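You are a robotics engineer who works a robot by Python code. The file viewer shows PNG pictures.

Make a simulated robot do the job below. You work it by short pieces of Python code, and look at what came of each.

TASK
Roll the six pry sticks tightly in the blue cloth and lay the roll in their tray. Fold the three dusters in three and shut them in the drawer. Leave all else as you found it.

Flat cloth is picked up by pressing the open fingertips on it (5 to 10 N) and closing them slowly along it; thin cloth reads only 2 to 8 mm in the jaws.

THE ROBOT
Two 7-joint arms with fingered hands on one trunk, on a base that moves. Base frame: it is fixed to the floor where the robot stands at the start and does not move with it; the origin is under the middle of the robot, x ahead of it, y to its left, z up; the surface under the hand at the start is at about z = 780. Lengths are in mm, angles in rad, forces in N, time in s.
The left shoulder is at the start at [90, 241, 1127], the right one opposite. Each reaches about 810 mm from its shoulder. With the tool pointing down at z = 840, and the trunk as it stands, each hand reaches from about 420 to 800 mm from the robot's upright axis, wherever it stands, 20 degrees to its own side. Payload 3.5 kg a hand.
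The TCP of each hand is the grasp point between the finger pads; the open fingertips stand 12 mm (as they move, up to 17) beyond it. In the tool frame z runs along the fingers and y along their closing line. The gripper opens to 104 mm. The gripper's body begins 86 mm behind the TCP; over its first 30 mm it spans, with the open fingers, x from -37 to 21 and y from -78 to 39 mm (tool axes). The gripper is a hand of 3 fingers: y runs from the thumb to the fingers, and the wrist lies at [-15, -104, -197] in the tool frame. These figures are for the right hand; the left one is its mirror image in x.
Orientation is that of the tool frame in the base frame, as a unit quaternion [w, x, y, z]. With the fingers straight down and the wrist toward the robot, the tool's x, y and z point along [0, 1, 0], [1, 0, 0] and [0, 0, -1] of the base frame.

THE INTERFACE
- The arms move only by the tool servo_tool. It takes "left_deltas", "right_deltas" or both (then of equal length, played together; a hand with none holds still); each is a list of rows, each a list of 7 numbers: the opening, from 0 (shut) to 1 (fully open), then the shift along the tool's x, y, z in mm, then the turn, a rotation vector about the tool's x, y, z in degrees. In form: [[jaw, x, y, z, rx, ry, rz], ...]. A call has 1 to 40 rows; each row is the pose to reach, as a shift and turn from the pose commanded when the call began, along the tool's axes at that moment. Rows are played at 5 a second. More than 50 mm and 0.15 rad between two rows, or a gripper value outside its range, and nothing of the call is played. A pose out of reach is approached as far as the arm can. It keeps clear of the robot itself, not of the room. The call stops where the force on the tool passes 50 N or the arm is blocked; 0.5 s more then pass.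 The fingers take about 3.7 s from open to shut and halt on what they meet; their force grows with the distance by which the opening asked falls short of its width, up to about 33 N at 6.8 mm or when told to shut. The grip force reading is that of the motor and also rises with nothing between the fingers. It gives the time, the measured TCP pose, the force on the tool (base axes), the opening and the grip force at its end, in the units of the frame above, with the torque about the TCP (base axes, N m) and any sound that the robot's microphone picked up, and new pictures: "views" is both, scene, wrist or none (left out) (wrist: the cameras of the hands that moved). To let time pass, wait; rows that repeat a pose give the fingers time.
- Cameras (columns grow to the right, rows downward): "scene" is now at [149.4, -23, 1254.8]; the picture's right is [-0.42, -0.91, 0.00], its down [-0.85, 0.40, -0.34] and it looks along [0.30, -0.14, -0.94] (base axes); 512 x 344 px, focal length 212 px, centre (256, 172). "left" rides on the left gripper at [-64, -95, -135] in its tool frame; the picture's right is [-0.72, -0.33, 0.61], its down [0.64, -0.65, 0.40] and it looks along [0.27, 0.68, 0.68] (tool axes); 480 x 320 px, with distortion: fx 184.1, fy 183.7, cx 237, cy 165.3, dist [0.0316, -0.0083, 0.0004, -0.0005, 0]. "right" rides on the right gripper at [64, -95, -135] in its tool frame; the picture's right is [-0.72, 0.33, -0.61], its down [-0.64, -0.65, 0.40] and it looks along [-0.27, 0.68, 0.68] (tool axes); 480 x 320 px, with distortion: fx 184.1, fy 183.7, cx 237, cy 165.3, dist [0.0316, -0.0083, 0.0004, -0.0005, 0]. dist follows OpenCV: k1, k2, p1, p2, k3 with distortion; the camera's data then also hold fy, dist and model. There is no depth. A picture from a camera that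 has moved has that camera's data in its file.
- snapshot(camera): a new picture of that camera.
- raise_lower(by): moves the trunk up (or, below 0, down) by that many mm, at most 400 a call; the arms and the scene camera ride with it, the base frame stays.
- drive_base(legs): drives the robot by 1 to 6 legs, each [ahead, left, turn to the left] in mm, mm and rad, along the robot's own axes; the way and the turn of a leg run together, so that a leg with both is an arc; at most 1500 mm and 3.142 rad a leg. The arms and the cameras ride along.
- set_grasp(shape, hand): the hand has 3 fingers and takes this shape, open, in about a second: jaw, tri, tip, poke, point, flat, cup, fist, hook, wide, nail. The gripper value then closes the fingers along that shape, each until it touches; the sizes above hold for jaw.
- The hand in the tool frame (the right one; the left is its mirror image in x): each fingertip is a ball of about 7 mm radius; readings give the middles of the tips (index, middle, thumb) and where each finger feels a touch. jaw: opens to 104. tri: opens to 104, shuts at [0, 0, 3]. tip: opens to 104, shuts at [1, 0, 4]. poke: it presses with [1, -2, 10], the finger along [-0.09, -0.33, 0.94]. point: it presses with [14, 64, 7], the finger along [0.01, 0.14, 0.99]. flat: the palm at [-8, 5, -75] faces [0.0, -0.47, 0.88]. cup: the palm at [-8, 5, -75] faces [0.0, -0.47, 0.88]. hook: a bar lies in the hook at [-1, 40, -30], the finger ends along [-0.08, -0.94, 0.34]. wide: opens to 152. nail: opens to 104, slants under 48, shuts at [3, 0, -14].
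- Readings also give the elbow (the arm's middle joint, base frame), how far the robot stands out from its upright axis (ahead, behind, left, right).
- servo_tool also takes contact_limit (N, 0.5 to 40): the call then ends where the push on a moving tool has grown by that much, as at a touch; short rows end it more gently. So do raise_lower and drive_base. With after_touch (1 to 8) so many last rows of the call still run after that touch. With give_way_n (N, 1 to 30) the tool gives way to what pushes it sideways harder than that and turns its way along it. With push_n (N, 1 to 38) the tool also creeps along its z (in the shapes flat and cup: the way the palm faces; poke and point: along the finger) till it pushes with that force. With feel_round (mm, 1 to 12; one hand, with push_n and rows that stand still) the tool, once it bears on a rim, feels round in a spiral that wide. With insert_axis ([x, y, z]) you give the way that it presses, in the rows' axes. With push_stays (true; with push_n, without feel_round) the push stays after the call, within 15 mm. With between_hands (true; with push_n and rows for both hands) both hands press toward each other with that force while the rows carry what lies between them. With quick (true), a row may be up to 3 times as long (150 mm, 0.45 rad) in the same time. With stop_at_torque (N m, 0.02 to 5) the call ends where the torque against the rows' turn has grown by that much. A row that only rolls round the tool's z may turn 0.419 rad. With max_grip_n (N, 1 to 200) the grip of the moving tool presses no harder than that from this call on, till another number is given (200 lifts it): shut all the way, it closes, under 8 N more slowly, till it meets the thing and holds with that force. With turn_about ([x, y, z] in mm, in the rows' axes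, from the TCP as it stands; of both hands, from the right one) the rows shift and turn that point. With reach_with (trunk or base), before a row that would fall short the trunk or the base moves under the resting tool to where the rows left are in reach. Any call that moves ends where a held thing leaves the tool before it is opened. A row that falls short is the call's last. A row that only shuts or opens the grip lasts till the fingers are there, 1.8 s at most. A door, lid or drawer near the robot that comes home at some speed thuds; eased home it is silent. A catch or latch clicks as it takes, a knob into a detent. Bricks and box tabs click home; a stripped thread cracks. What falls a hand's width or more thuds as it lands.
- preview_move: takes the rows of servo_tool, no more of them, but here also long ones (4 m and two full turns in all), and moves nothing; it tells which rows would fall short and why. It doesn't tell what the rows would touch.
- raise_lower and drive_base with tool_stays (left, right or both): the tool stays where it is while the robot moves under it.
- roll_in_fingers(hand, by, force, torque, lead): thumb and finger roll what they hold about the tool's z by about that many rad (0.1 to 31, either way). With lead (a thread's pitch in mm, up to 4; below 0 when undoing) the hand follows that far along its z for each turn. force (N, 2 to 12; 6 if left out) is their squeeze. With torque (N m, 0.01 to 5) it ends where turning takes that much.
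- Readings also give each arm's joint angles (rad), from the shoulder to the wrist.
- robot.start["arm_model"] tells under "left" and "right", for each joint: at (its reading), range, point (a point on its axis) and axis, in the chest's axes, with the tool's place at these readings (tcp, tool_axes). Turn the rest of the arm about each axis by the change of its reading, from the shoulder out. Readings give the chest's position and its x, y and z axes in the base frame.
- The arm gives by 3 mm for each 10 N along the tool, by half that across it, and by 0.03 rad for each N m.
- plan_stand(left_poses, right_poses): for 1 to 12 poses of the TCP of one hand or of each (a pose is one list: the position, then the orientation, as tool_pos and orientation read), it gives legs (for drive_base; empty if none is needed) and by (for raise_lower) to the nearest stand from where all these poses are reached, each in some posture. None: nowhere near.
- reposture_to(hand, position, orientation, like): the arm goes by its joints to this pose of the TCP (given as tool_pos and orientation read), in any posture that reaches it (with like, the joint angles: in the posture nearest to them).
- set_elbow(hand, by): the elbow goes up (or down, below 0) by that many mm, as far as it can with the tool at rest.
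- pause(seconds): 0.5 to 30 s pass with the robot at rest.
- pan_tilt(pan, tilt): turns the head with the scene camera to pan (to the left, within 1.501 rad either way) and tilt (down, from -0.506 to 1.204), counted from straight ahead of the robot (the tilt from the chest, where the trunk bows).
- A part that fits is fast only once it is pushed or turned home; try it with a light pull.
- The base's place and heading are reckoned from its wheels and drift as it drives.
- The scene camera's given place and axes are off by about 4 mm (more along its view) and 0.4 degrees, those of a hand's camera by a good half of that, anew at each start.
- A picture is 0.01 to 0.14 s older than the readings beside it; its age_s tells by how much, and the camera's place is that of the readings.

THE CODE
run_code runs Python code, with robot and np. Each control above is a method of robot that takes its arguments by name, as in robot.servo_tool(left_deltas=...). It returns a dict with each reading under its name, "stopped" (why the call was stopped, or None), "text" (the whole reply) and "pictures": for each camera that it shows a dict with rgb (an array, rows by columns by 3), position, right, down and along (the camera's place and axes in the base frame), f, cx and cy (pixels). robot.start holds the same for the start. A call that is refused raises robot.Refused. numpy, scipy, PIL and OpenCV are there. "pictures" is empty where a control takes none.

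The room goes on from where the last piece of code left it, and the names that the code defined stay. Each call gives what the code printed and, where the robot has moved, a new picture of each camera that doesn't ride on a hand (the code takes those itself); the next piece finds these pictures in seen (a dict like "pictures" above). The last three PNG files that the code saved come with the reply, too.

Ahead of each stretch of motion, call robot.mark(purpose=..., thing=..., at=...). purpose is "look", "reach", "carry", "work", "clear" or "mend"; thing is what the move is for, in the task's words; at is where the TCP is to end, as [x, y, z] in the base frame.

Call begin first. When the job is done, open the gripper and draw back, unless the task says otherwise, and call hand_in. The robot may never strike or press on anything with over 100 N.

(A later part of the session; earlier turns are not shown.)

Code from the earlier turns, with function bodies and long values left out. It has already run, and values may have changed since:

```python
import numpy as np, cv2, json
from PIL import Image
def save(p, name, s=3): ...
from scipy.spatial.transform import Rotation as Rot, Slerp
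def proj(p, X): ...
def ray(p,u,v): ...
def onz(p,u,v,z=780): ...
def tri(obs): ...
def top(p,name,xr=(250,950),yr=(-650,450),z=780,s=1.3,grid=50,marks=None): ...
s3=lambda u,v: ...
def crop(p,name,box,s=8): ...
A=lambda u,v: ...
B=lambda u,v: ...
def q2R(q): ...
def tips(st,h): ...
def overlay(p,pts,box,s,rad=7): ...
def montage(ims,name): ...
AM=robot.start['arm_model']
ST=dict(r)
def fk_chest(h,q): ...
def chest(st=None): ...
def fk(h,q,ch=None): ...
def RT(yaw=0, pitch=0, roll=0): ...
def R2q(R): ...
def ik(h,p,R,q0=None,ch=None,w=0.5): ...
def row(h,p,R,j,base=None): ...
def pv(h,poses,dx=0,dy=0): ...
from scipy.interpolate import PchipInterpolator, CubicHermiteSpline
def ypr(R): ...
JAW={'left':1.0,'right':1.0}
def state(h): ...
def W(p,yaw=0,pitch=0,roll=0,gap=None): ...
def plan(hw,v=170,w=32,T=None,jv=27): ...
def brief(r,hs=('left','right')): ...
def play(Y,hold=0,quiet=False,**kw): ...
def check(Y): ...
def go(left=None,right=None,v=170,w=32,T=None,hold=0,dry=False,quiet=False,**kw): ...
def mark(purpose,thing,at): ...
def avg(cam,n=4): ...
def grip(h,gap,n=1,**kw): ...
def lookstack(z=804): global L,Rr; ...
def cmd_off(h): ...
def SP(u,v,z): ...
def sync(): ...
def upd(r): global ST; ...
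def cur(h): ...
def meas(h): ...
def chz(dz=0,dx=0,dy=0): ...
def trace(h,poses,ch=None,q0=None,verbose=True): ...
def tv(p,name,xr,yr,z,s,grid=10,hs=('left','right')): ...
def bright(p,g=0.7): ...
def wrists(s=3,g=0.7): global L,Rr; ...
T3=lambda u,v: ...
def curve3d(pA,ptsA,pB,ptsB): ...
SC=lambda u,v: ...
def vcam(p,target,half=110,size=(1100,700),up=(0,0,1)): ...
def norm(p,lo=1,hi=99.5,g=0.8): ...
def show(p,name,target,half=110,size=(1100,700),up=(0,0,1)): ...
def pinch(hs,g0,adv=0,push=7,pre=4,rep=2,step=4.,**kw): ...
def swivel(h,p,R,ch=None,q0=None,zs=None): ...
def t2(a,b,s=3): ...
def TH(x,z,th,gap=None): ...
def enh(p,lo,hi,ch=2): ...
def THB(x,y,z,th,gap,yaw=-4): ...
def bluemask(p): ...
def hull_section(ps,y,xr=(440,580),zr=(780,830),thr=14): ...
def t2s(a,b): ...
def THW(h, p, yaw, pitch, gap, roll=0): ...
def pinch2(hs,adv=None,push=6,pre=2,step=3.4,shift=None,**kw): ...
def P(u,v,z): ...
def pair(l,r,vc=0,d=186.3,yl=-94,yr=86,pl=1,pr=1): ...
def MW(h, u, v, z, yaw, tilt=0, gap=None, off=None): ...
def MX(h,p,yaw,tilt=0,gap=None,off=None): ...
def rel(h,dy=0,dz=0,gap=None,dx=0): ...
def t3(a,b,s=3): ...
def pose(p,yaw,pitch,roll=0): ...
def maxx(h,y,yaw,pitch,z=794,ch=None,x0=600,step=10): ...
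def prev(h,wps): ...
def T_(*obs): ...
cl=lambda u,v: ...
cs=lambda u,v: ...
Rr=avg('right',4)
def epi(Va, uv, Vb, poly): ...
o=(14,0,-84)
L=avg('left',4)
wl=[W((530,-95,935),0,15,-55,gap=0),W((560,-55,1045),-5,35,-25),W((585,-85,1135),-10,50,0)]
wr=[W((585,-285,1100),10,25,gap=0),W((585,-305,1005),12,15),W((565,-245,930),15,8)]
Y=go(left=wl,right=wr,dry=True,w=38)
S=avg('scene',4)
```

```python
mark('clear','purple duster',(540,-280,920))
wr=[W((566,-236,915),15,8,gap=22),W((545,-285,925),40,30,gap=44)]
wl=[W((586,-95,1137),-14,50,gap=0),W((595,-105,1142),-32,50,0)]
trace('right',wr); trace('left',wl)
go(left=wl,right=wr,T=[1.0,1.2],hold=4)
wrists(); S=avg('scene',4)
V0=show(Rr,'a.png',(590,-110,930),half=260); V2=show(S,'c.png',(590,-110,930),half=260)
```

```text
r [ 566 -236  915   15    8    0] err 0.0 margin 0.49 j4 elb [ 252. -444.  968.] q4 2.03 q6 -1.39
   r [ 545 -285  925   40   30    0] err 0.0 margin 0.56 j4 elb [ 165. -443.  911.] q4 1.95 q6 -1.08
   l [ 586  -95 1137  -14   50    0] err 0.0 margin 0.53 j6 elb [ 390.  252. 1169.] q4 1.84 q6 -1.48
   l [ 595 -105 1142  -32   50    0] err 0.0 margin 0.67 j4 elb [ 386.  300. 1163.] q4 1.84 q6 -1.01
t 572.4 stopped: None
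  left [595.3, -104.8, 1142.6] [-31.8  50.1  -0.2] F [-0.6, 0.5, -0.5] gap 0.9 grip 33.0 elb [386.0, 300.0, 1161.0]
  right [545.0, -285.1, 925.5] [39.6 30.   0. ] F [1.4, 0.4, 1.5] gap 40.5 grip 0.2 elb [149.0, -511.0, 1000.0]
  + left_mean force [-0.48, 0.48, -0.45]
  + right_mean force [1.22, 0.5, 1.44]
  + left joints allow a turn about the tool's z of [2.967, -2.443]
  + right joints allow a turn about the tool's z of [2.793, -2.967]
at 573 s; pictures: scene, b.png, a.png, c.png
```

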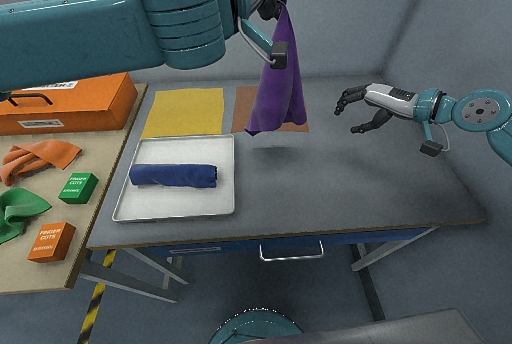

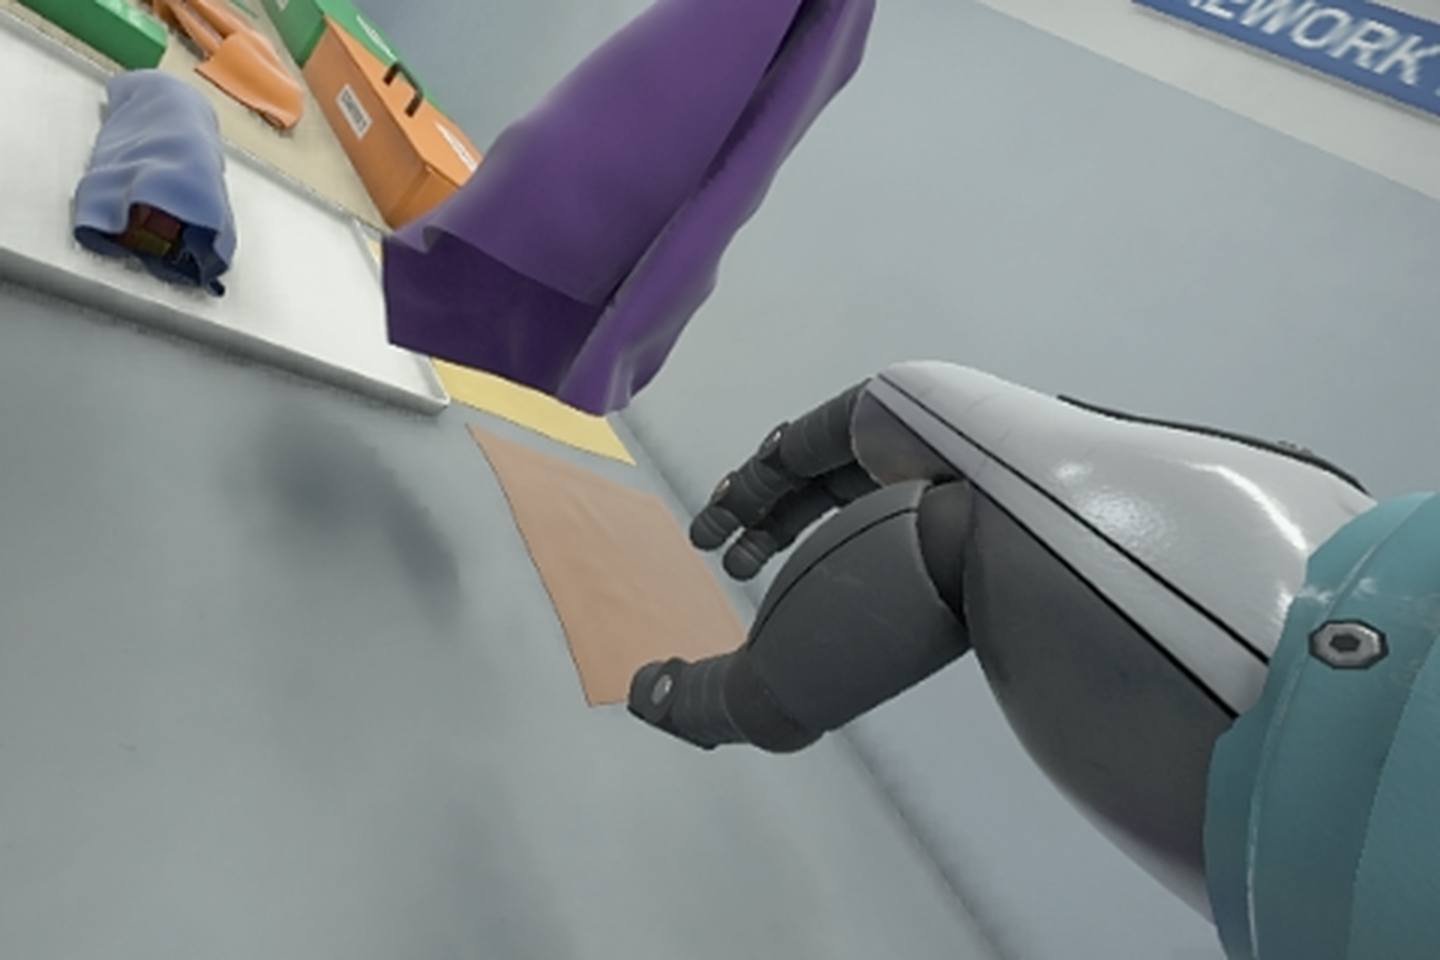

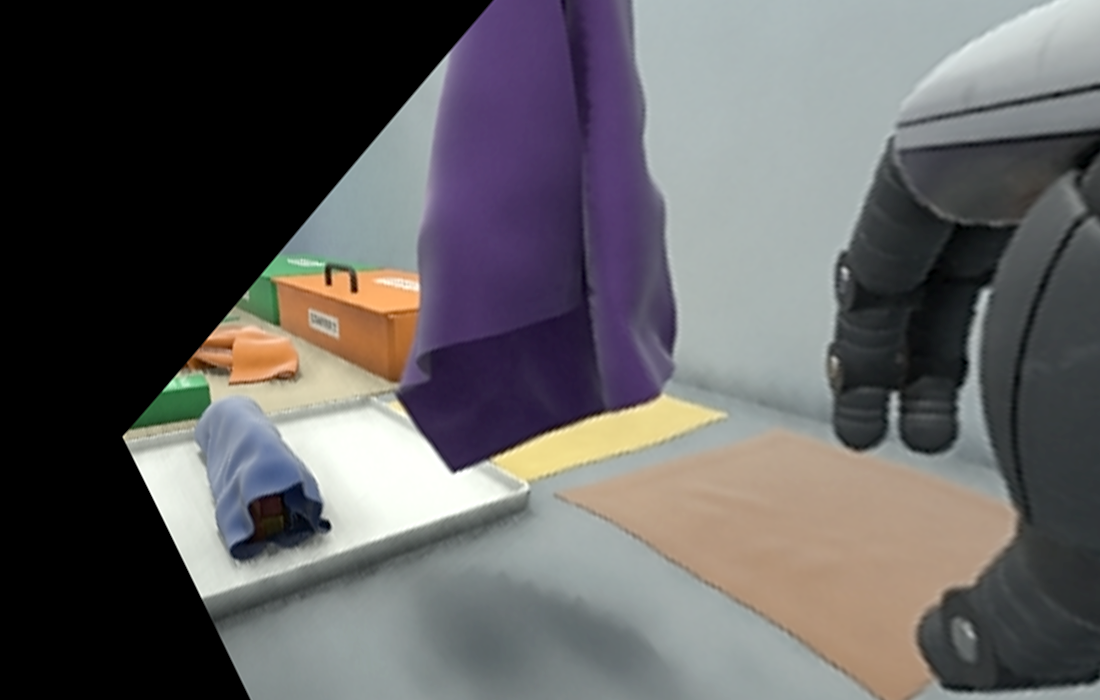

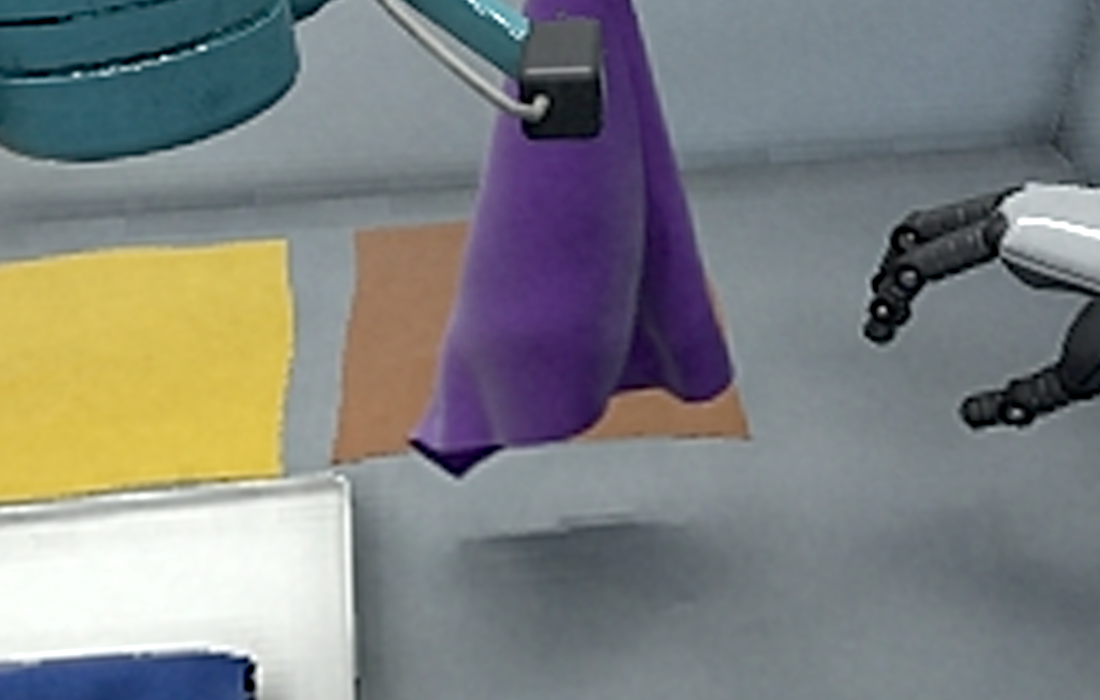

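```python
Rr=avg('right',8); S=avg('scene',8); L=avg('left',6)
def showb(p,name,target,half,g=0.55,up=(0,0,1)):
    q=vcam(p,target,half,(1100,700),up); a=q['rgb'].astype(float)/255; a=(a/np.percentile(a,97))**g; Image.fromarray((np.clip(a,0,1)*255).astype(np.uint8)).save(name); return q
V0=showb(Rr,'a.png',(600,-115,905),130); V2=showb(S,'c.png',(600,-115,905),130); V1=showb(L,'b.png',(600,-115,1020),200)
G=state('left')[:3]; print(V0['position'].round(),V1['position'].round())
```

```text
[ 389. -332.  995.] [ 422.  -72. 1156.]
at 577 s; pictures: a.png, c.png, b.png
```

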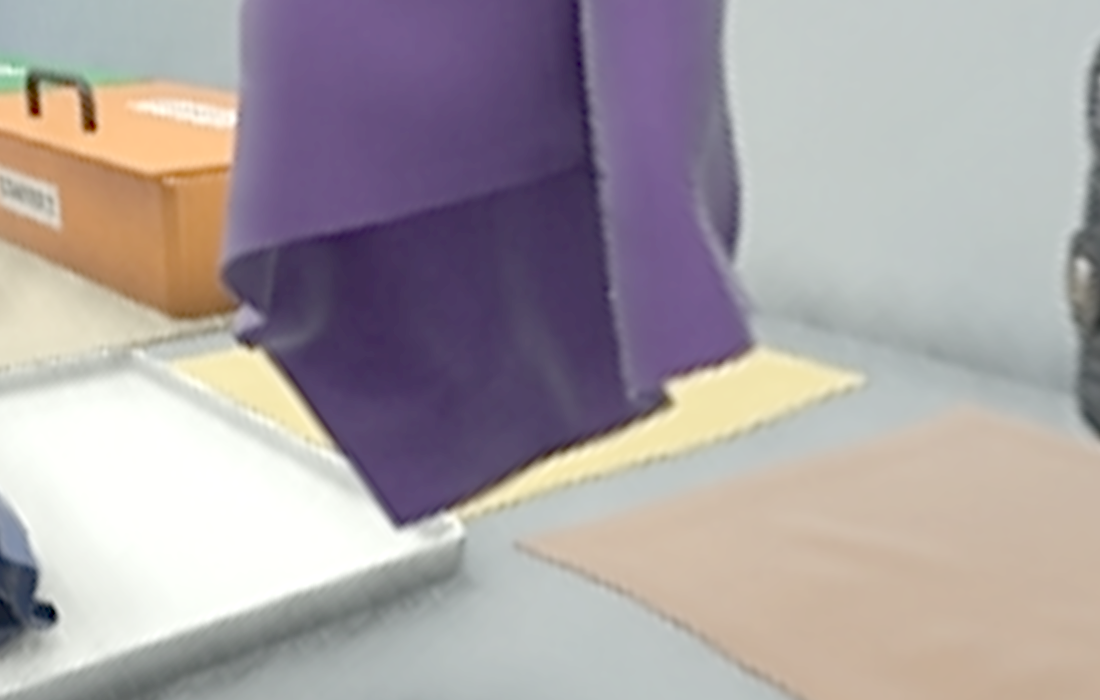

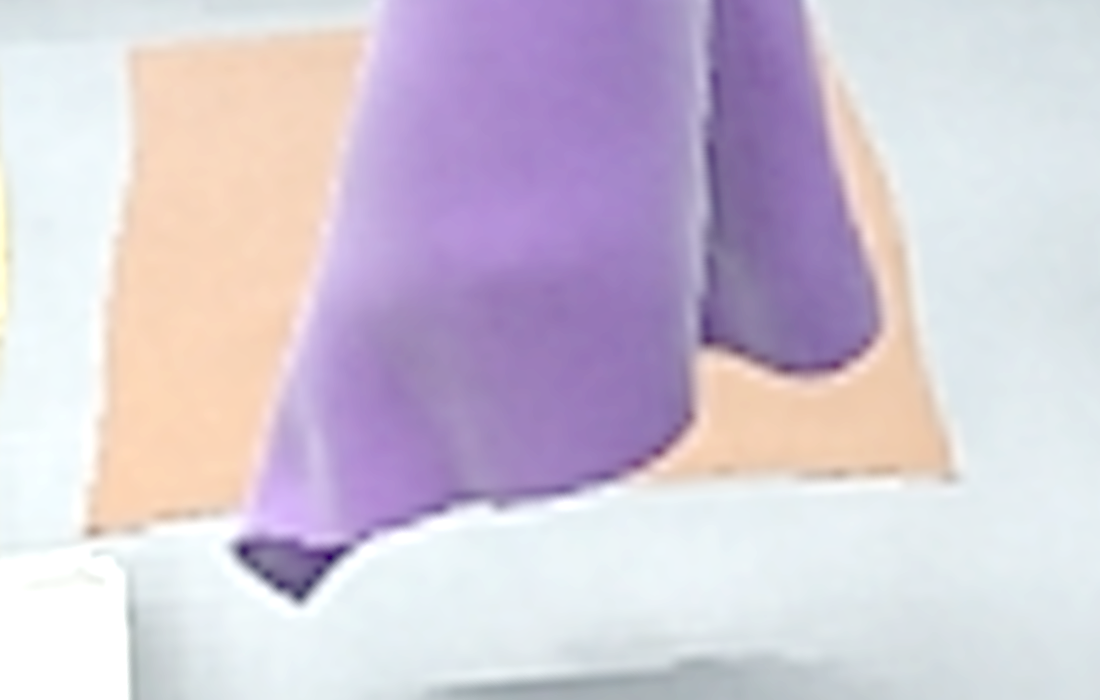

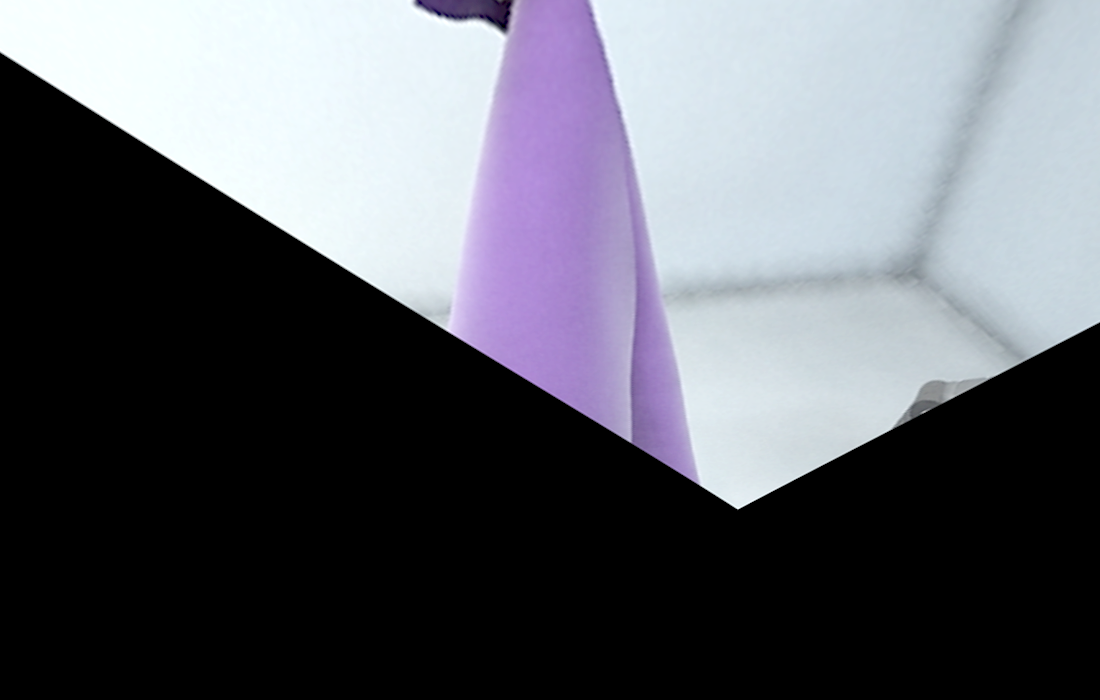

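```python
Rr2=avg('right',8); print(np.abs(Rr2['rgb'].astype(float)-Rr['rgb']).max(), (np.abs(Rr2['rgb'].astype(float)-Rr['rgb']).sum(2)>40).sum())
Rr=Rr2; S=avg('scene',8)
V0=showb(Rr,'a.png',(600,-115,905),130); V2=showb(S,'c.png',(600,-115,905),130)
near=[(235,545),(350,540),(440,505),(490,500),(600,482),(660,455),(695,420),(700,350)]
def epi(Va,uv,Vb,poly):
    d=ray(Va,*uv); ts=np.arange(120,480,0.5); X=Va['position']+ts[:,None]*d; q=proj(Vb,X)
    P=np.array(poly,float); best=np.full(len(ts),1e9)
    for a,b in zip(P[:-1],P[1:]):
        t=np.clip(((q-a)@(b-a))/((b-a)@(b-a)),0,1); best=np.minimum(best,np.linalg.norm(q-(a+t[:,None]*(b-a)),axis=1))
    i=np.nanargmin(best); return X[i].round(1),round(float(best[i]),1)
for uv in [(228,268),(280,245),(340,232),(400,215),(480,195),(585,165)]:
    X,e=epi(V0,uv,V2,near); print(uv,X,e,np.linalg.norm(X-G).round())
far=[(700,345),(740,352),(790,372),(840,368),(878,330),(870,280)]
for uv in [(630,400),(690,372),(752,345),(668,403)]:
    X,e=epi(V0,uv,V2,far); print('far',uv,X,e,np.linalg.norm(X-G).round())
X,e=T_((V0,(400,525)),(V2,(300,603))); print('C2',X,e,np.linalg.norm(X-G))
d=ray(V0,585,165)
for t in range(260,360,15): X=V0['position']+t*d; print(X.round(),np.linalg.norm(X-G).round(),proj(V2,X).round())
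```

```text
193.0 920
(228, 268) [ 520.8 -106.7  936.3] 0.2 219.0
(280, 245) [ 522.5 -122.8  943.1] 0.5 213.0
(340, 232) [ 531.4 -129.5  945.2] 1.1 209.0
(400, 215) [ 542.5 -133.4  947.5] 1.0 204.0
(480, 195) [ 557.3 -139.6  950.3] 56.9 199.0
(585, 165) [ 576.1 -149.4  955.1] 135.5 193.0
far (630, 400) [ 574.6 -163.7  910.3] 0.0 240.0
far (690, 372) [ 568.9 -183.5  921.9] 0.6 236.0
far (752, 345) [ 582.7 -186.8  924.9] 0.8 233.0
far (668, 403) [ 569.4 -178.   914.5] 0.2 241.0
C2 [601.  -50.9 837.5] [2.1, 2.1] 309.5335858902663
[ 573. -152.  956.] 194.0 [747. 222.]
[ 584. -142.  954.] 193.0 [687. 208.]
[ 594. -132.  951.] 193.0 [629. 196.]
[ 605. -121.  949.] 194.0 [573. 183.]
[ 615. -111.  947.] 197.0 [517. 171.]
[ 626. -101.  944.] 200.0 [464. 160.]
[637. -90. 942.] 205.0 [412. 148.]
at 579 s; pictures: a.png, c.png
```

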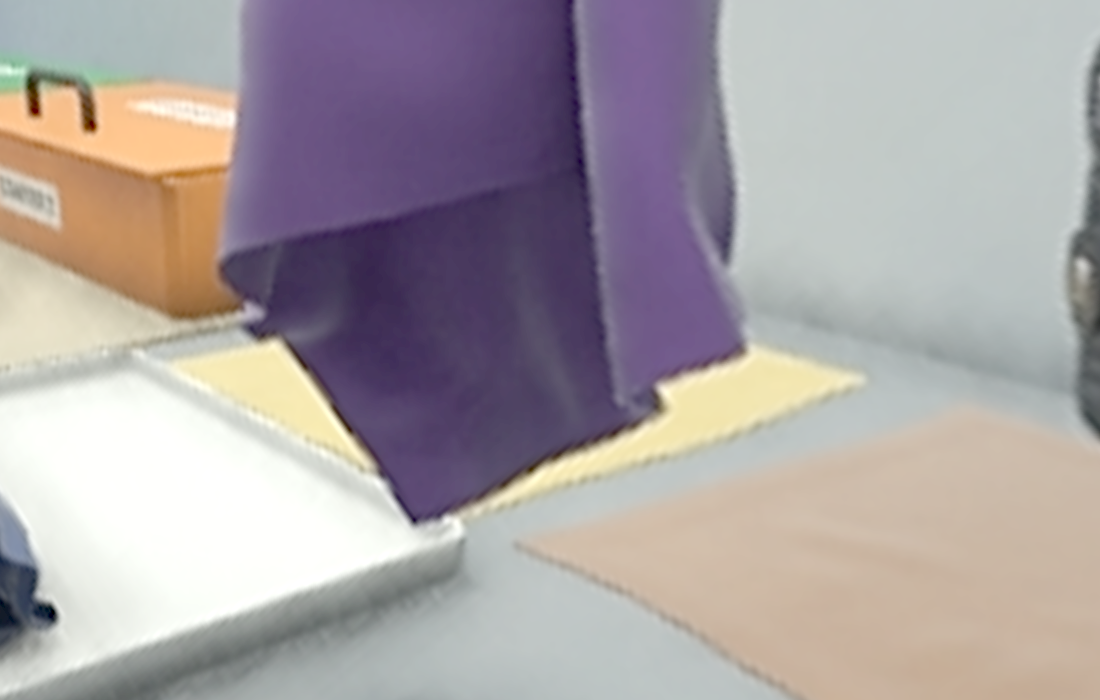

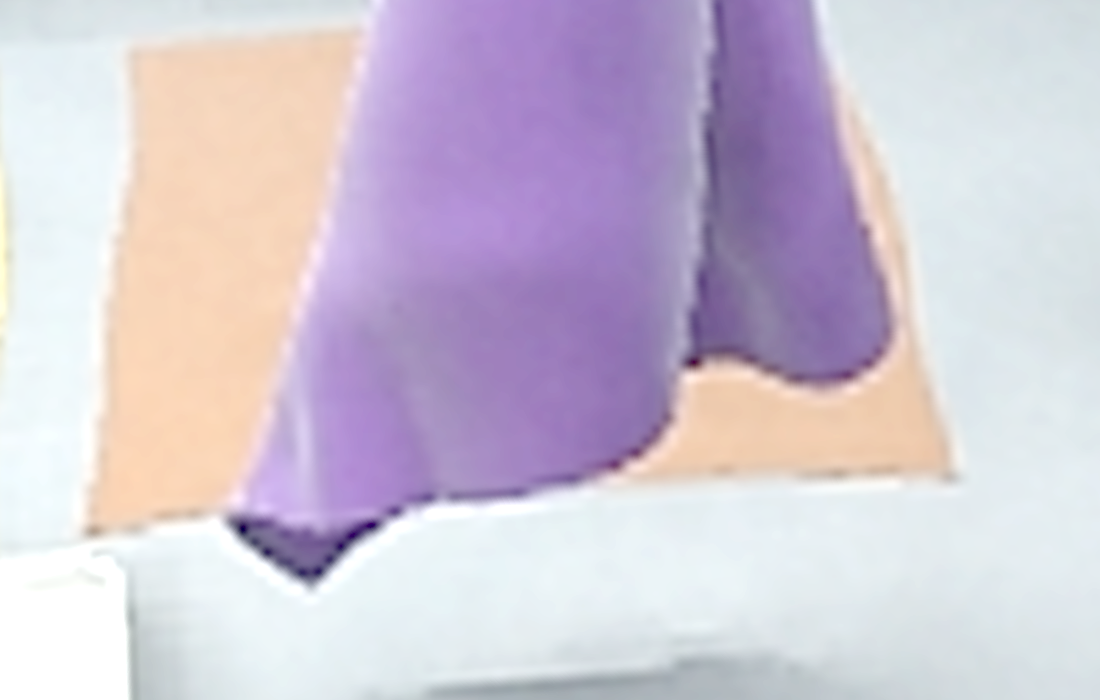

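```python
def RZY(z,y):
    z=np.array(z,float); z/=np.linalg.norm(z); y=np.array(y,float); y-=z*(y@z); y/=np.linalg.norm(y); return np.column_stack([np.cross(y,z),y,z])
def bz(b,e): 
    b,e=np.radians([b,e]); return np.array([np.cos(b)*np.cos(e),np.sin(b)*np.cos(e),np.sin(e)])
def planR(hw,T):
    # waypoints (p,R,gap); smooth in the rotation vector from the start pose
    t=np.r_[0,np.cumsum(T)]; n=int(np.ceil(t[-1]/0.2-1e-6)); ts=np.linspace(0,t[-1],n+1); out={}
    for h,wps in hw.items():
        p0,R0_=cur(h); Rm=wps[len(wps)//2][1]
        X=[np.r_[p0,Rot.from_matrix(R0_@Rm.T).as_rotvec(),JAW[h]]]
        for p,R_,g in wps: X.append(np.r_[p,Rot.from_matrix(R_@Rm.T).as_rotvec(),X[-1][6] if g is None else g/104.])
        X=np.array(X); d=PchipInterpolator(t,X).derivative()(t); d[0]*=0.3; d[-1]*=0.2
        Y=CubicHermiteSpline(t,X,d)(ts)[1:]
        out[h]=[(y[:3],Rot.from_rotvec(y[3:6]).as_matrix()@Rm,float(np.clip(y[6],0,1))) for y in Y]
    return out
def goR(left=None,right=None,T=None,hold=0,dry=False,**kw):
    hw={h:x for h,x in [('left',left),('right',right)] if x is not None}; T=np.array(T,float)
    for it in range(30):
        Y=planR(hw,T); ok=True
        for h,y in Y.items():
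            seq=[cur(h)+(0,)]+y if isinstance(cur(h),tuple) else [tuple(cur(h))+(0,)]+y
            for a,b in zip(seq[:-1],seq[1:]):
                if np.linalg.norm(a[0]-b[0])>48 or Rot.from_matrix(a[1]@b[1].T).magnitude()>0.143: ok=False
        if ok: break
        T*=1.05
    args={h+'_deltas':[row(h,*x) for x in y+[y[-1]]*hold] for h,y in Y.items()}
    c=robot.preview_move(**args)['text']
    if dry: print(len(next(iter(Y.values()))),'rows',c); return Y
    if not c.startswith('every row is in reach'): raise RuntimeError(c)
    r=upd(robot.servo_tool(**args,**kw))
    for h in Y: JAW[h]=Y[h][-1][2]
    brief(r,list(Y)); return r
def traceR(h,Y,step=3,ch=None):
    q=np.array(ST[h+'_joint angles']); rg=np.array(AM[h]['range'])
    for i,(p,R_,g) in enumerate(Y):
        q,e,el=ik(h,p,R_,q,ch); m=np.minimum(q-rg[:,0],rg[:,1]-q)
        if i%step==0 or i==len(Y)-1: print('  ',h[0],p.round(),'err %.1f margin %.2f j%d'%(e,m.min(),m.argmin()+1),'elb',el.round(),'wrist',(p+R_@[-15 if h=='right' else 15,-104,-197]).round(),q.round(1))
for b in (0,20,40):
    Rg=RZY(bz(b,28),bz(b-90,0)); CP=np.array([575,-170,1000.])
    Y=goR(right=[(CP-75*Rg[:,2]+[0,0,-10],Rg,30),(CP,Rg,30)],T=[3,1],dry=True); traceR('right',Y['right'],5)
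```

```text
30 rows right hand would fall short: row 13, 14, 15, 16, 17, 18, 19, 20, 21, 22, 23, 24, 25, 26, 27, 28, 29, 30 (row 13: the arm would meet the robot's body; short by 5.0 mm and 0.105 rad; another posture of the arm reaches the last pose; with reach_with the robot looks for a place from which the rows are in reach)
right fingertips at the last pose, as now bent (base frame): [[575.0, -199.0, 1007.0], [583.0, -199.0, 992.0], [577.0, -141.0, 1001.0]]
   r [ 544. -282.  925.] err 0.0 margin 0.54 j4 elb [ 142. -510.  995.] wrist [ 403. -417. 1035.] [ 0.4  1.1 -0.2  2.   1.6 -0.6 -0.4]
   r [ 534. -256.  928.] err 0.0 margin 0.46 j4 elb [  89. -466.  922.] wrist [ 357. -390.  953.] [ 0.   0.8  0.   2.1  1.7 -0.2 -0.5]
   r [ 523. -222.  933.] err 0.0 margin 0.33 j2 elb [  52. -225.  824.] wrist [ 323. -288.  861.] [-0.  -0.1  0.2  2.   2.  -0.4 -1.1]
   r [ 514. -190.  941.] err 33.8 margin 0.01 j2 elb [  50. -129.  846.] wrist [ 325. -152.  828.] [-0.  -0.4  0.1  1.9  2.9 -0.5 -1.8]
   r [ 509. -171.  951.] err 119.1 margin 0.01 j2 elb [  51. -130.  845.] wrist [341. -71. 844.] [-0.  -0.4  0.2  2.   2.9 -0.4 -1.5]
   r [ 537. -170.  976.] err 123.4 margin 0.01 j2 elb [  79. -130.  843.] wrist [370. -66. 871.] [ 0.1 -0.4  0.2  2.   2.9 -0.3 -1.5]
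   r [ 575. -170. 1000.] err 122.5 margin 0.01 j2 elb [ 120. -130.  844.] wrist [408. -66. 894.] [ 0.2 -0.4  0.2  1.9  2.9 -0.2 -1.5]
29 rows right hand would fall short: row 15, 16, 17, 18, 19, 20, 21, 22, 23, 24, 25, 26, 27, 28, 29 (row 15: the arm would meet the robot's body; short by 3.0 mm and 0.052 rad; another posture of the arm reaches the last pose; with reach_with the robot looks for a place from which the rows are in reach)
right fingertips at the last pose, as now bent (base frame): [[585.0, -197.0, 1007.0], [592.0, -194.0, 992.0], [567.0, -142.0, 1001.0]]
   r [ 544. -283.  925.] err 0.0 margin 0.56 j4 elb [ 143. -510.  995.] wrist [ 405. -419. 1035.] [ 0.4  1.1 -0.2  2.   1.6 -0.6 -0.4]
   r [ 535. -267.  928.] err 0.0 margin 0.53 j4 elb [  97. -466.  922.] wrist [ 369. -413.  961.] [ 0.1  0.8  0.1  2.   1.8 -0.4 -0.5]
   r [ 525. -244.  933.] err 0.0 margin 0.52 j4 elb [  58. -311.  832.] wrist [ 333. -341.  874.] [-0.   0.2  0.2  2.   2.1 -0.4 -0.7]
   r [ 517. -218.  942.] err 0.0 margin 0.01 j2 elb [  56. -132.  844.] wrist [ 320. -228.  838.] [-0.  -0.4  0.3  2.   2.3 -0.4 -0.9]
   r [ 513. -195.  953.] err 27.9 margin 0.01 j2 elb [  44. -128.  847.] wrist [ 320. -156.  847.] [-0.1 -0.4  0.1  2.   2.9 -0.3 -1.4]
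   r [ 550. -176.  983.] err 37.4 margin 0.01 j2 elb [  80. -127.  844.] wrist [ 357. -136.  878.] [ 0.1 -0.4  0.1  2.   2.9 -0.2 -1.4]
   r [ 575. -170. 1000.] err 40.7 margin 0.01 j2 elb [ 108. -128.  844.] wrist [ 383. -129.  894.] [ 0.2 -0.4  0.1  1.9  2.9 -0.1 -1.4]
27 rows right hand would fall short: row 24, 25, 26, 27 (row 24: the arm would meet the robot's body; short by 14.0 mm and 0.0 rad; another posture of the arm reaches the last pose; with reach_with the robot looks for a place from which the rows are in reach)
right fingertips at the last pose, as now bent (base frame): [[593.0, -192.0, 1007.0], [599.0, -187.0, 992.0], [558.0, -146.0, 1001.0]]
   r [ 544. -284.  925.] err 0.0 margin 0.57 j4 elb [ 144. -509.  995.] wrist [ 407. -421. 1036.] [ 0.4  1.1 -0.2  1.9  1.6 -0.6 -0.4]
   r [ 538. -274.  928.] err 0.0 margin 0.62 j4 elb [ 110. -468.  925.] wrist [ 385. -433.  966.] [ 0.2  0.8  0.1  1.9  1.9 -0.5 -0.5]
   r [ 531. -256.  935.] err 0.0 margin 0.62 j4 elb [  77. -363.  848.] wrist [ 355. -382.  880.] [ 0.   0.4  0.2  1.9  2.2 -0.5 -0.6]
   r [ 526. -233.  944.] err 0.0 margin 0.40 j2 elb [  59. -245.  823.] wrist [ 335. -289.  844.] [-0.  -0.   0.2  1.9  2.3 -0.3 -0.5]
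   r [ 526. -208.  958.] err 0.0 margin 0.23 j2 elb [  56. -191.  828.] wrist [ 331. -236.  852.] [-0.  -0.2  0.1  2.   2.3 -0.3 -0.6]
   r [ 571. -173.  996.] err 0.0 margin 0.24 j2 elb [ 103. -191.  826.] wrist [ 376. -201.  891.] [ 0.1 -0.2 -0.   2.   2.3 -0.1 -0.6]
   r [ 575. -170. 1000.] err 0.0 margin 0.24 j2 elb [ 109. -191.  826.] wrist [ 380. -198.  894.] [ 0.2 -0.2 -0.   2.   2.3 -0.  -0.6]
at 579 s; pictures: scene
```

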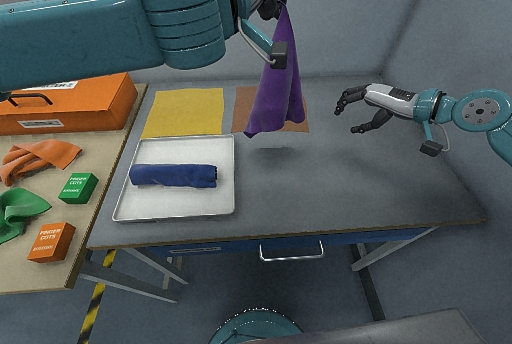

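```python
for b,e,tl,CP in [(10,12,38,(600,-190,985)),(25,12,38,(600,-190,985)),(25,20,30,(620,-200,1000)),(0,15,40,(610,-220,990))]:
    Rg=RZY(bz(b,e),bz(b-90,tl)); CP=np.array(CP,float); print(b,e,tl,CP)
    Y=goR(right=[(CP-80*Rg[:,2]+[0,0,-12],Rg,30),(CP,Rg,30)],T=[2.4,1],dry=True); traceR('right',Y['right'],7)
print(state('left'))
```

```text
10 12 38 [ 600. -190.  985.]
24 rows every row is in reach
right fingertips at the last pose, as now bent (base frame): [[602.0, -209.0, 1008.0], [607.0, -219.0, 995.0], [602.0, -167.0, 968.0]]
   r [ 544. -282.  926.] err 0.0 margin 0.54 j4 elb [ 140. -510.  996.] wrist [ 401. -416. 1034.] [ 0.4  1.1 -0.2  2.   1.6 -0.6 -0.4]
   r [ 532. -248.  934.] err 0.0 margin 0.41 j4 elb [  61. -413.  877.] wrist [ 329. -335.  904.] [-0.   0.6 -0.1  2.1  1.3  0.1 -0.3]
   r [ 524. -210.  951.] err 0.0 margin 0.56 j2 elb [  73. -280.  825.] wrist [ 333. -178.  839.] [ 0.   0.2 -0.3  1.9  1.   0.8 -0.1]
   r [ 582. -192.  980.] err 0.0 margin 0.44 j2 elb [ 134. -243.  825.] wrist [ 395. -150.  865.] [ 0.3  0.  -0.3  1.8  1.1  0.8 -0.2]
   r [ 600. -190.  985.] err 0.0 margin 0.42 j2 elb [ 151. -238.  828.] wrist [ 413. -148.  871.] [ 0.3  0.  -0.3  1.7  1.1  0.8 -0.2]
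25 12 38 [ 600. -190.  985.]
22 rows right hand would fall short: row 14, 15, 16, 17, 18, 19, 20, 21, 22 (row 14: the arm would meet the robot's body; short by 7.0 mm and 0.087 rad; another posture of the arm reaches the last pose; with reach_with the robot looks for a place from which the rows are in reach)
right fingertips at the last pose, as now bent (base frame): [[607.0, -208.0, 1008.0], [614.0, -216.0, 995.0], [596.0, -167.0, 968.0]]
   r [ 544. -284.  926.] err 0.0 margin 0.55 j4 elb [ 141. -510.  995.] wrist [ 403. -418. 1034.] [ 0.4  1.1 -0.2  2.   1.6 -0.6 -0.4]
   r [ 535. -260.  936.] err 0.0 margin 0.50 j4 elb [  67. -345.  841.] wrist [ 341. -364.  898.] [ 0.   0.3  0.2  2.   1.9 -0.4 -0.9]
   r [ 529. -226.  955.] err 0.0 margin 0.01 j2 elb [  76. -133.  842.] wrist [ 337. -234.  841.] [ 0.1 -0.4  0.3  1.9  2.4 -0.5 -1.5]
   r [ 600. -190.  985.] err 0.0 margin 0.01 j2 elb [ 138. -131.  846.] wrist [ 408. -198.  871.] [ 0.3 -0.4  0.2  1.8  2.5 -0.4 -1.7]
25 20 30 [ 620. -200. 1000.]
26 rows right hand would fall short: row 16, 17, 18, 19, 20, 21, 22, 23, 24, 25, 26 (row 16: the arm would meet the robot's body; short by 6.0 mm and 0.087 rad; another posture of the arm reaches the last pose; with reach_with the robot looks for a place from which the rows are in reach)
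right fingertips at the last pose, as now bent (base frame): [[626.0, -222.0, 1019.0], [635.0, -227.0, 1005.0], [616.0, -174.0, 987.0]]
   r [ 545. -284.  925.] err 0.0 margin 0.56 j4 elb [ 143. -509.  994.] wrist [ 405. -419. 1035.] [ 0.4  1.1 -0.2  2.   1.6 -0.6 -0.4]
   r [ 546. -269.  934.] err 0.0 margin 0.58 j4 elb [  86. -382.  857.] wrist [ 361. -391.  910.] [ 0.1  0.5  0.2  1.9  2.  -0.4 -0.8]
   r [ 549. -244.  951.] err 0.0 margin 0.05 j2 elb [ 105. -146.  837.] wrist [ 361. -260.  832.] [ 0.2 -0.4  0.4  1.8  2.3 -0.6 -1.3]
   r [ 582. -214.  981.] err 0.0 margin 0.01 j2 elb [ 129. -132.  844.] wrist [ 398. -207.  854.] [ 0.2 -0.4  0.3  1.8  2.6 -0.4 -1.6]
   r [ 620. -200. 1000.] err 0.0 margin 0.01 j2 elb [ 164. -132.  851.] wrist [ 436. -193.  874.] [ 0.4 -0.4  0.2  1.7  2.7 -0.4 -1.7]
0 15 40 [ 610. -220.  990.]
26 rows every row is in reach
right fingertips at the last pose, as now bent (base frame): [[607.0, -239.0, 1013.0], [611.0, -250.0, 1001.0], [617.0, -198.0, 973.0]]
   r [ 544. -283.  925.] err 0.0 margin 0.54 j4 elb [ 141. -510.  996.] wrist [ 401. -415. 1034.] [ 0.4  1.1 -0.2  2.   1.6 -0.6 -0.4]
   r [ 539. -254.  933.] err 0.0 margin 0.42 j4 elb [  63. -401.  869.] wrist [ 333. -336.  906.] [-0.   0.6 -0.   2.1  1.2  0.  -0.3]
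   r [ 534. -225.  949.] err 0.0 margin 0.51 j2 elb [  86. -265.  823.] wrist [ 351. -177.  829.] [ 0.1  0.1 -0.3  1.8  0.9  0.9 -0.2]
   r [ 566. -220.  974.] err 0.0 margin 0.40 j2 elb [ 130. -231.  824.] wrist [ 396. -149.  849.] [ 0.2 -0.  -0.3  1.7  1.   0.9 -0.2]
   r [ 610. -220.  990.] err 0.0 margin 0.37 j2 elb [ 172. -224.  833.] wrist [ 440. -149.  865.] [ 0.4 -0.  -0.3  1.6  1.   0.9 -0.2]
[ 5.95371283e+02 -1.04612554e+02  1.14228570e+03 -3.18172155e+01
  5.01439659e+01 -1.57268611e-01  0.00000000e+00]
at 579 s; pictures: scene
```

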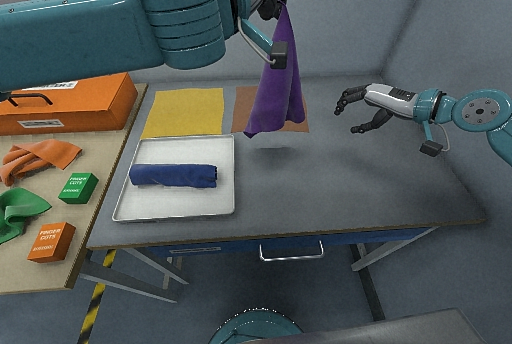

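```python
mark('work','purple duster',(555,-125,1145))
wl=[W((555,-125,1145),-90,50,0,gap=0)]
trace('left',wl)
go(left=wl,T=[2.4],hold=3)
upd(robot.pause(seconds=1.5))
Rr=avg('right',4); S=avg('scene',4); L=avg('left',4)
V0=showb(Rr,'a.png',(560,-135,930),150); V2=showb(S,'c.png',(560,-135,930),150); save(bright(L,0.6),'b.png',3)
```

```text
l [ 555 -125 1145  -90   50    0] err 0.0 margin 0.35 j2 elb [ 377.  212. 1028.] q4 1.24 q6 -1.16
t 581.6 stopped: None
  left [555.1, -125.1, 1144.3] [-90.   49.9  -0. ] F [0.3, 1.0, -1.7] gap 0.9 grip 33.2 elb [374.0, 291.0, 1220.0]
  + left_mean force [0.45, 1.08, -1.64]
  + right_mean force [1.29, 0.6, 1.56]
  + left joints allow a turn about the tool's z of [0.698, -3.142]
at 583 s; pictures: scene, a.png, c.png, b.png
```

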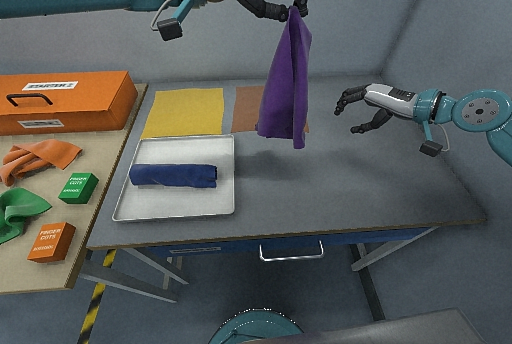

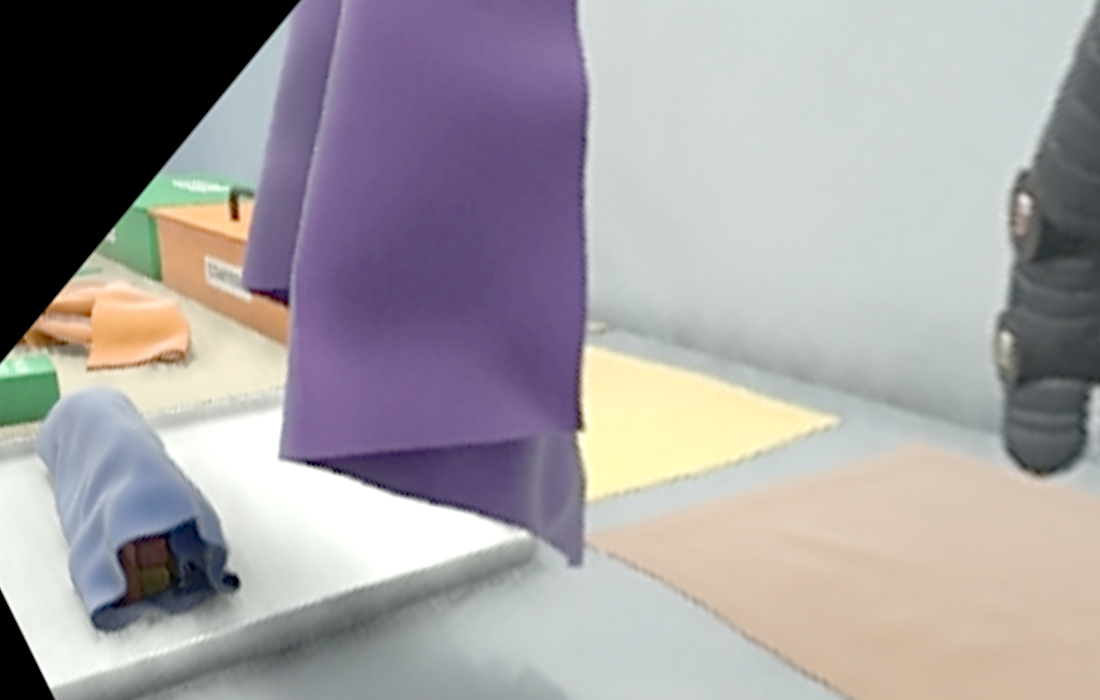

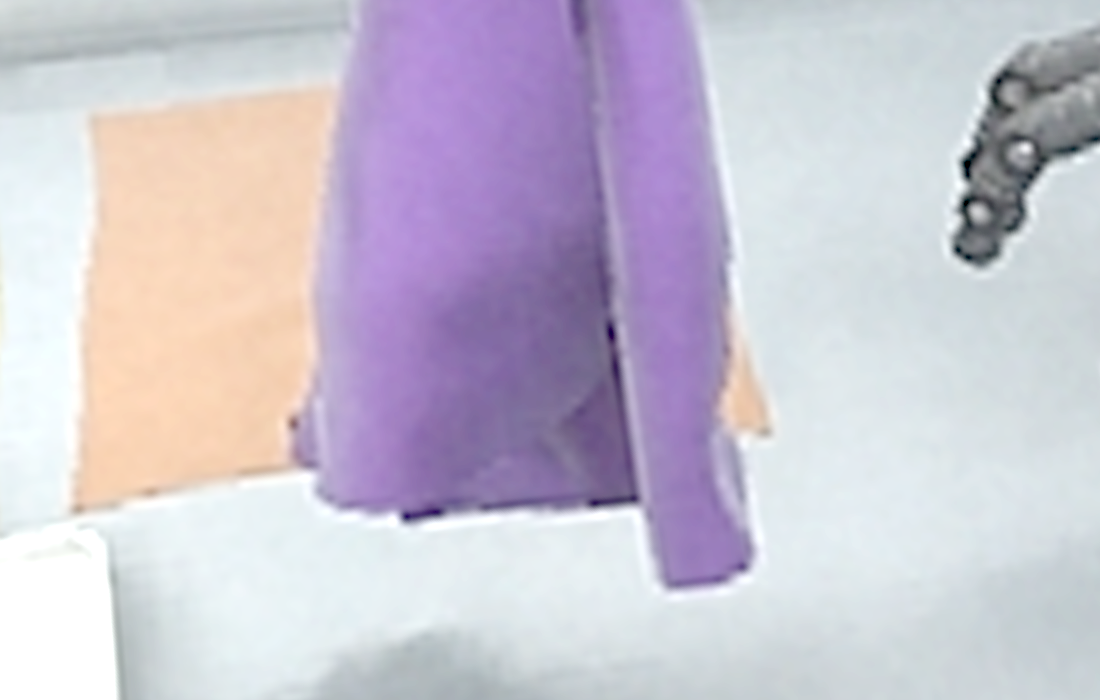

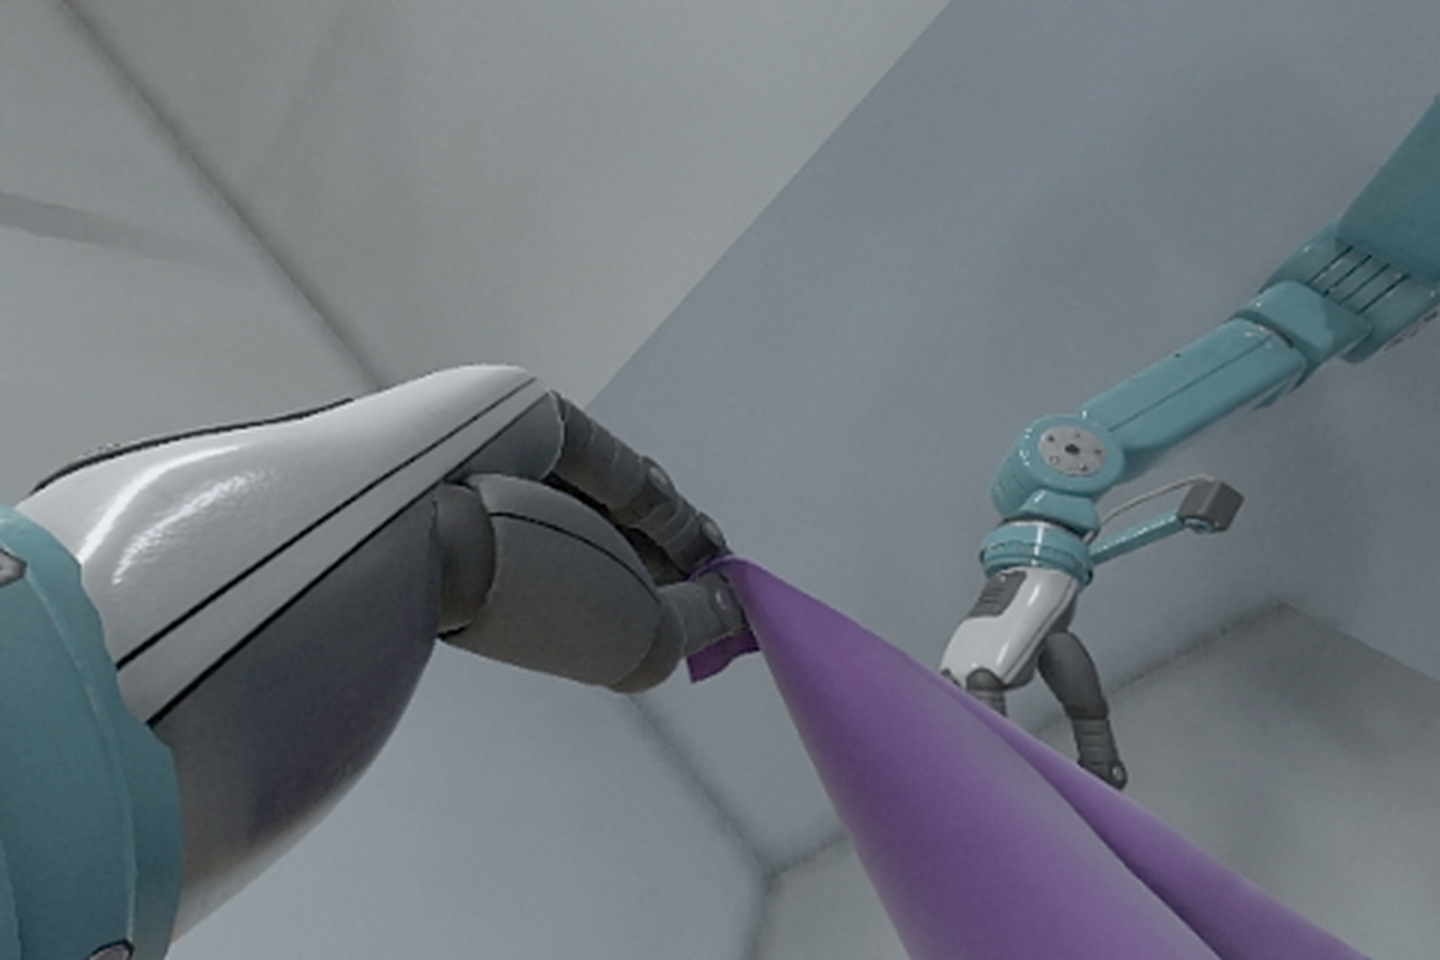

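```python
Rr=avg('right',4); S=avg('scene',4)
V0=showb(Rr,'a.png',(560,-135,930),150); V2=showb(S,'c.png',(560,-135,930),150)
G=state('left')[:3]
sil=[(665,588),(745,572),(755,550),(740,440),(722,420),(730,330),(728,230),(700,30)]
for uv in [(285,457),(400,447),(500,440),(580,432),(585,300),(588,100),(575,565)]:
    d=ray(V0,*uv); print(uv,[((V0['position']+t*d).round().astype(int).tolist(),int(np.linalg.norm(V0['position']+t*d-G)),proj(V2,V0['position']+t*d).round().astype(int).tolist()) for t in (200,230,260,290)])
```

```text
(285, 457) [([469, -161, 928], 235, [768, 564]), ([481, -136, 918], 238, [650, 582]), ([493, -110, 908], 244, [537, 599]), ([505, -84, 898], 254, [428, 615])]
(400, 447) [([488, -172, 929], 230, [777, 500]), ([503, -148, 919], 232, [664, 509]), ([518, -124, 909], 238, [557, 518]), ([533, -100, 899], 248, [455, 526])]
(500, 440) [([505, -183, 929], 228, [792, 446]), ([522, -161, 919], 230, [685, 448]), ([540, -138, 910], 235, [584, 450]), ([557, -116, 900], 245, [488, 453])]
(580, 432) [([518, -193, 931], 227, [809, 403]), ([537, -172, 921], 229, [706, 400]), ([556, -151, 911], 234, [610, 397]), ([576, -130, 902], 243, [518, 395])]
(585, 300) [([523, -188, 957], 201, [793, 318]), ([543, -167, 951], 198, [685, 305]), ([563, -145, 945], 200, [583, 293]), ([583, -124, 939], 207, [486, 281])]
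(588, 100) [([526, -186, 996], 163, [792, 189]), ([546, -164, 996], 153, [678, 158]), ([567, -142, 996], 150, [569, 129]), ([587, -120, 996], 151, [464, 101])]
(575, 565) [([510, -200, 906], 253, [835, 483]), ([528, -180, 893], 258, [739, 489]), ([547, -160, 880], 267, [648, 495]), ([565, -140, 867], 278, [562, 500])]
at 583 s; pictures: a.png, c.png
```

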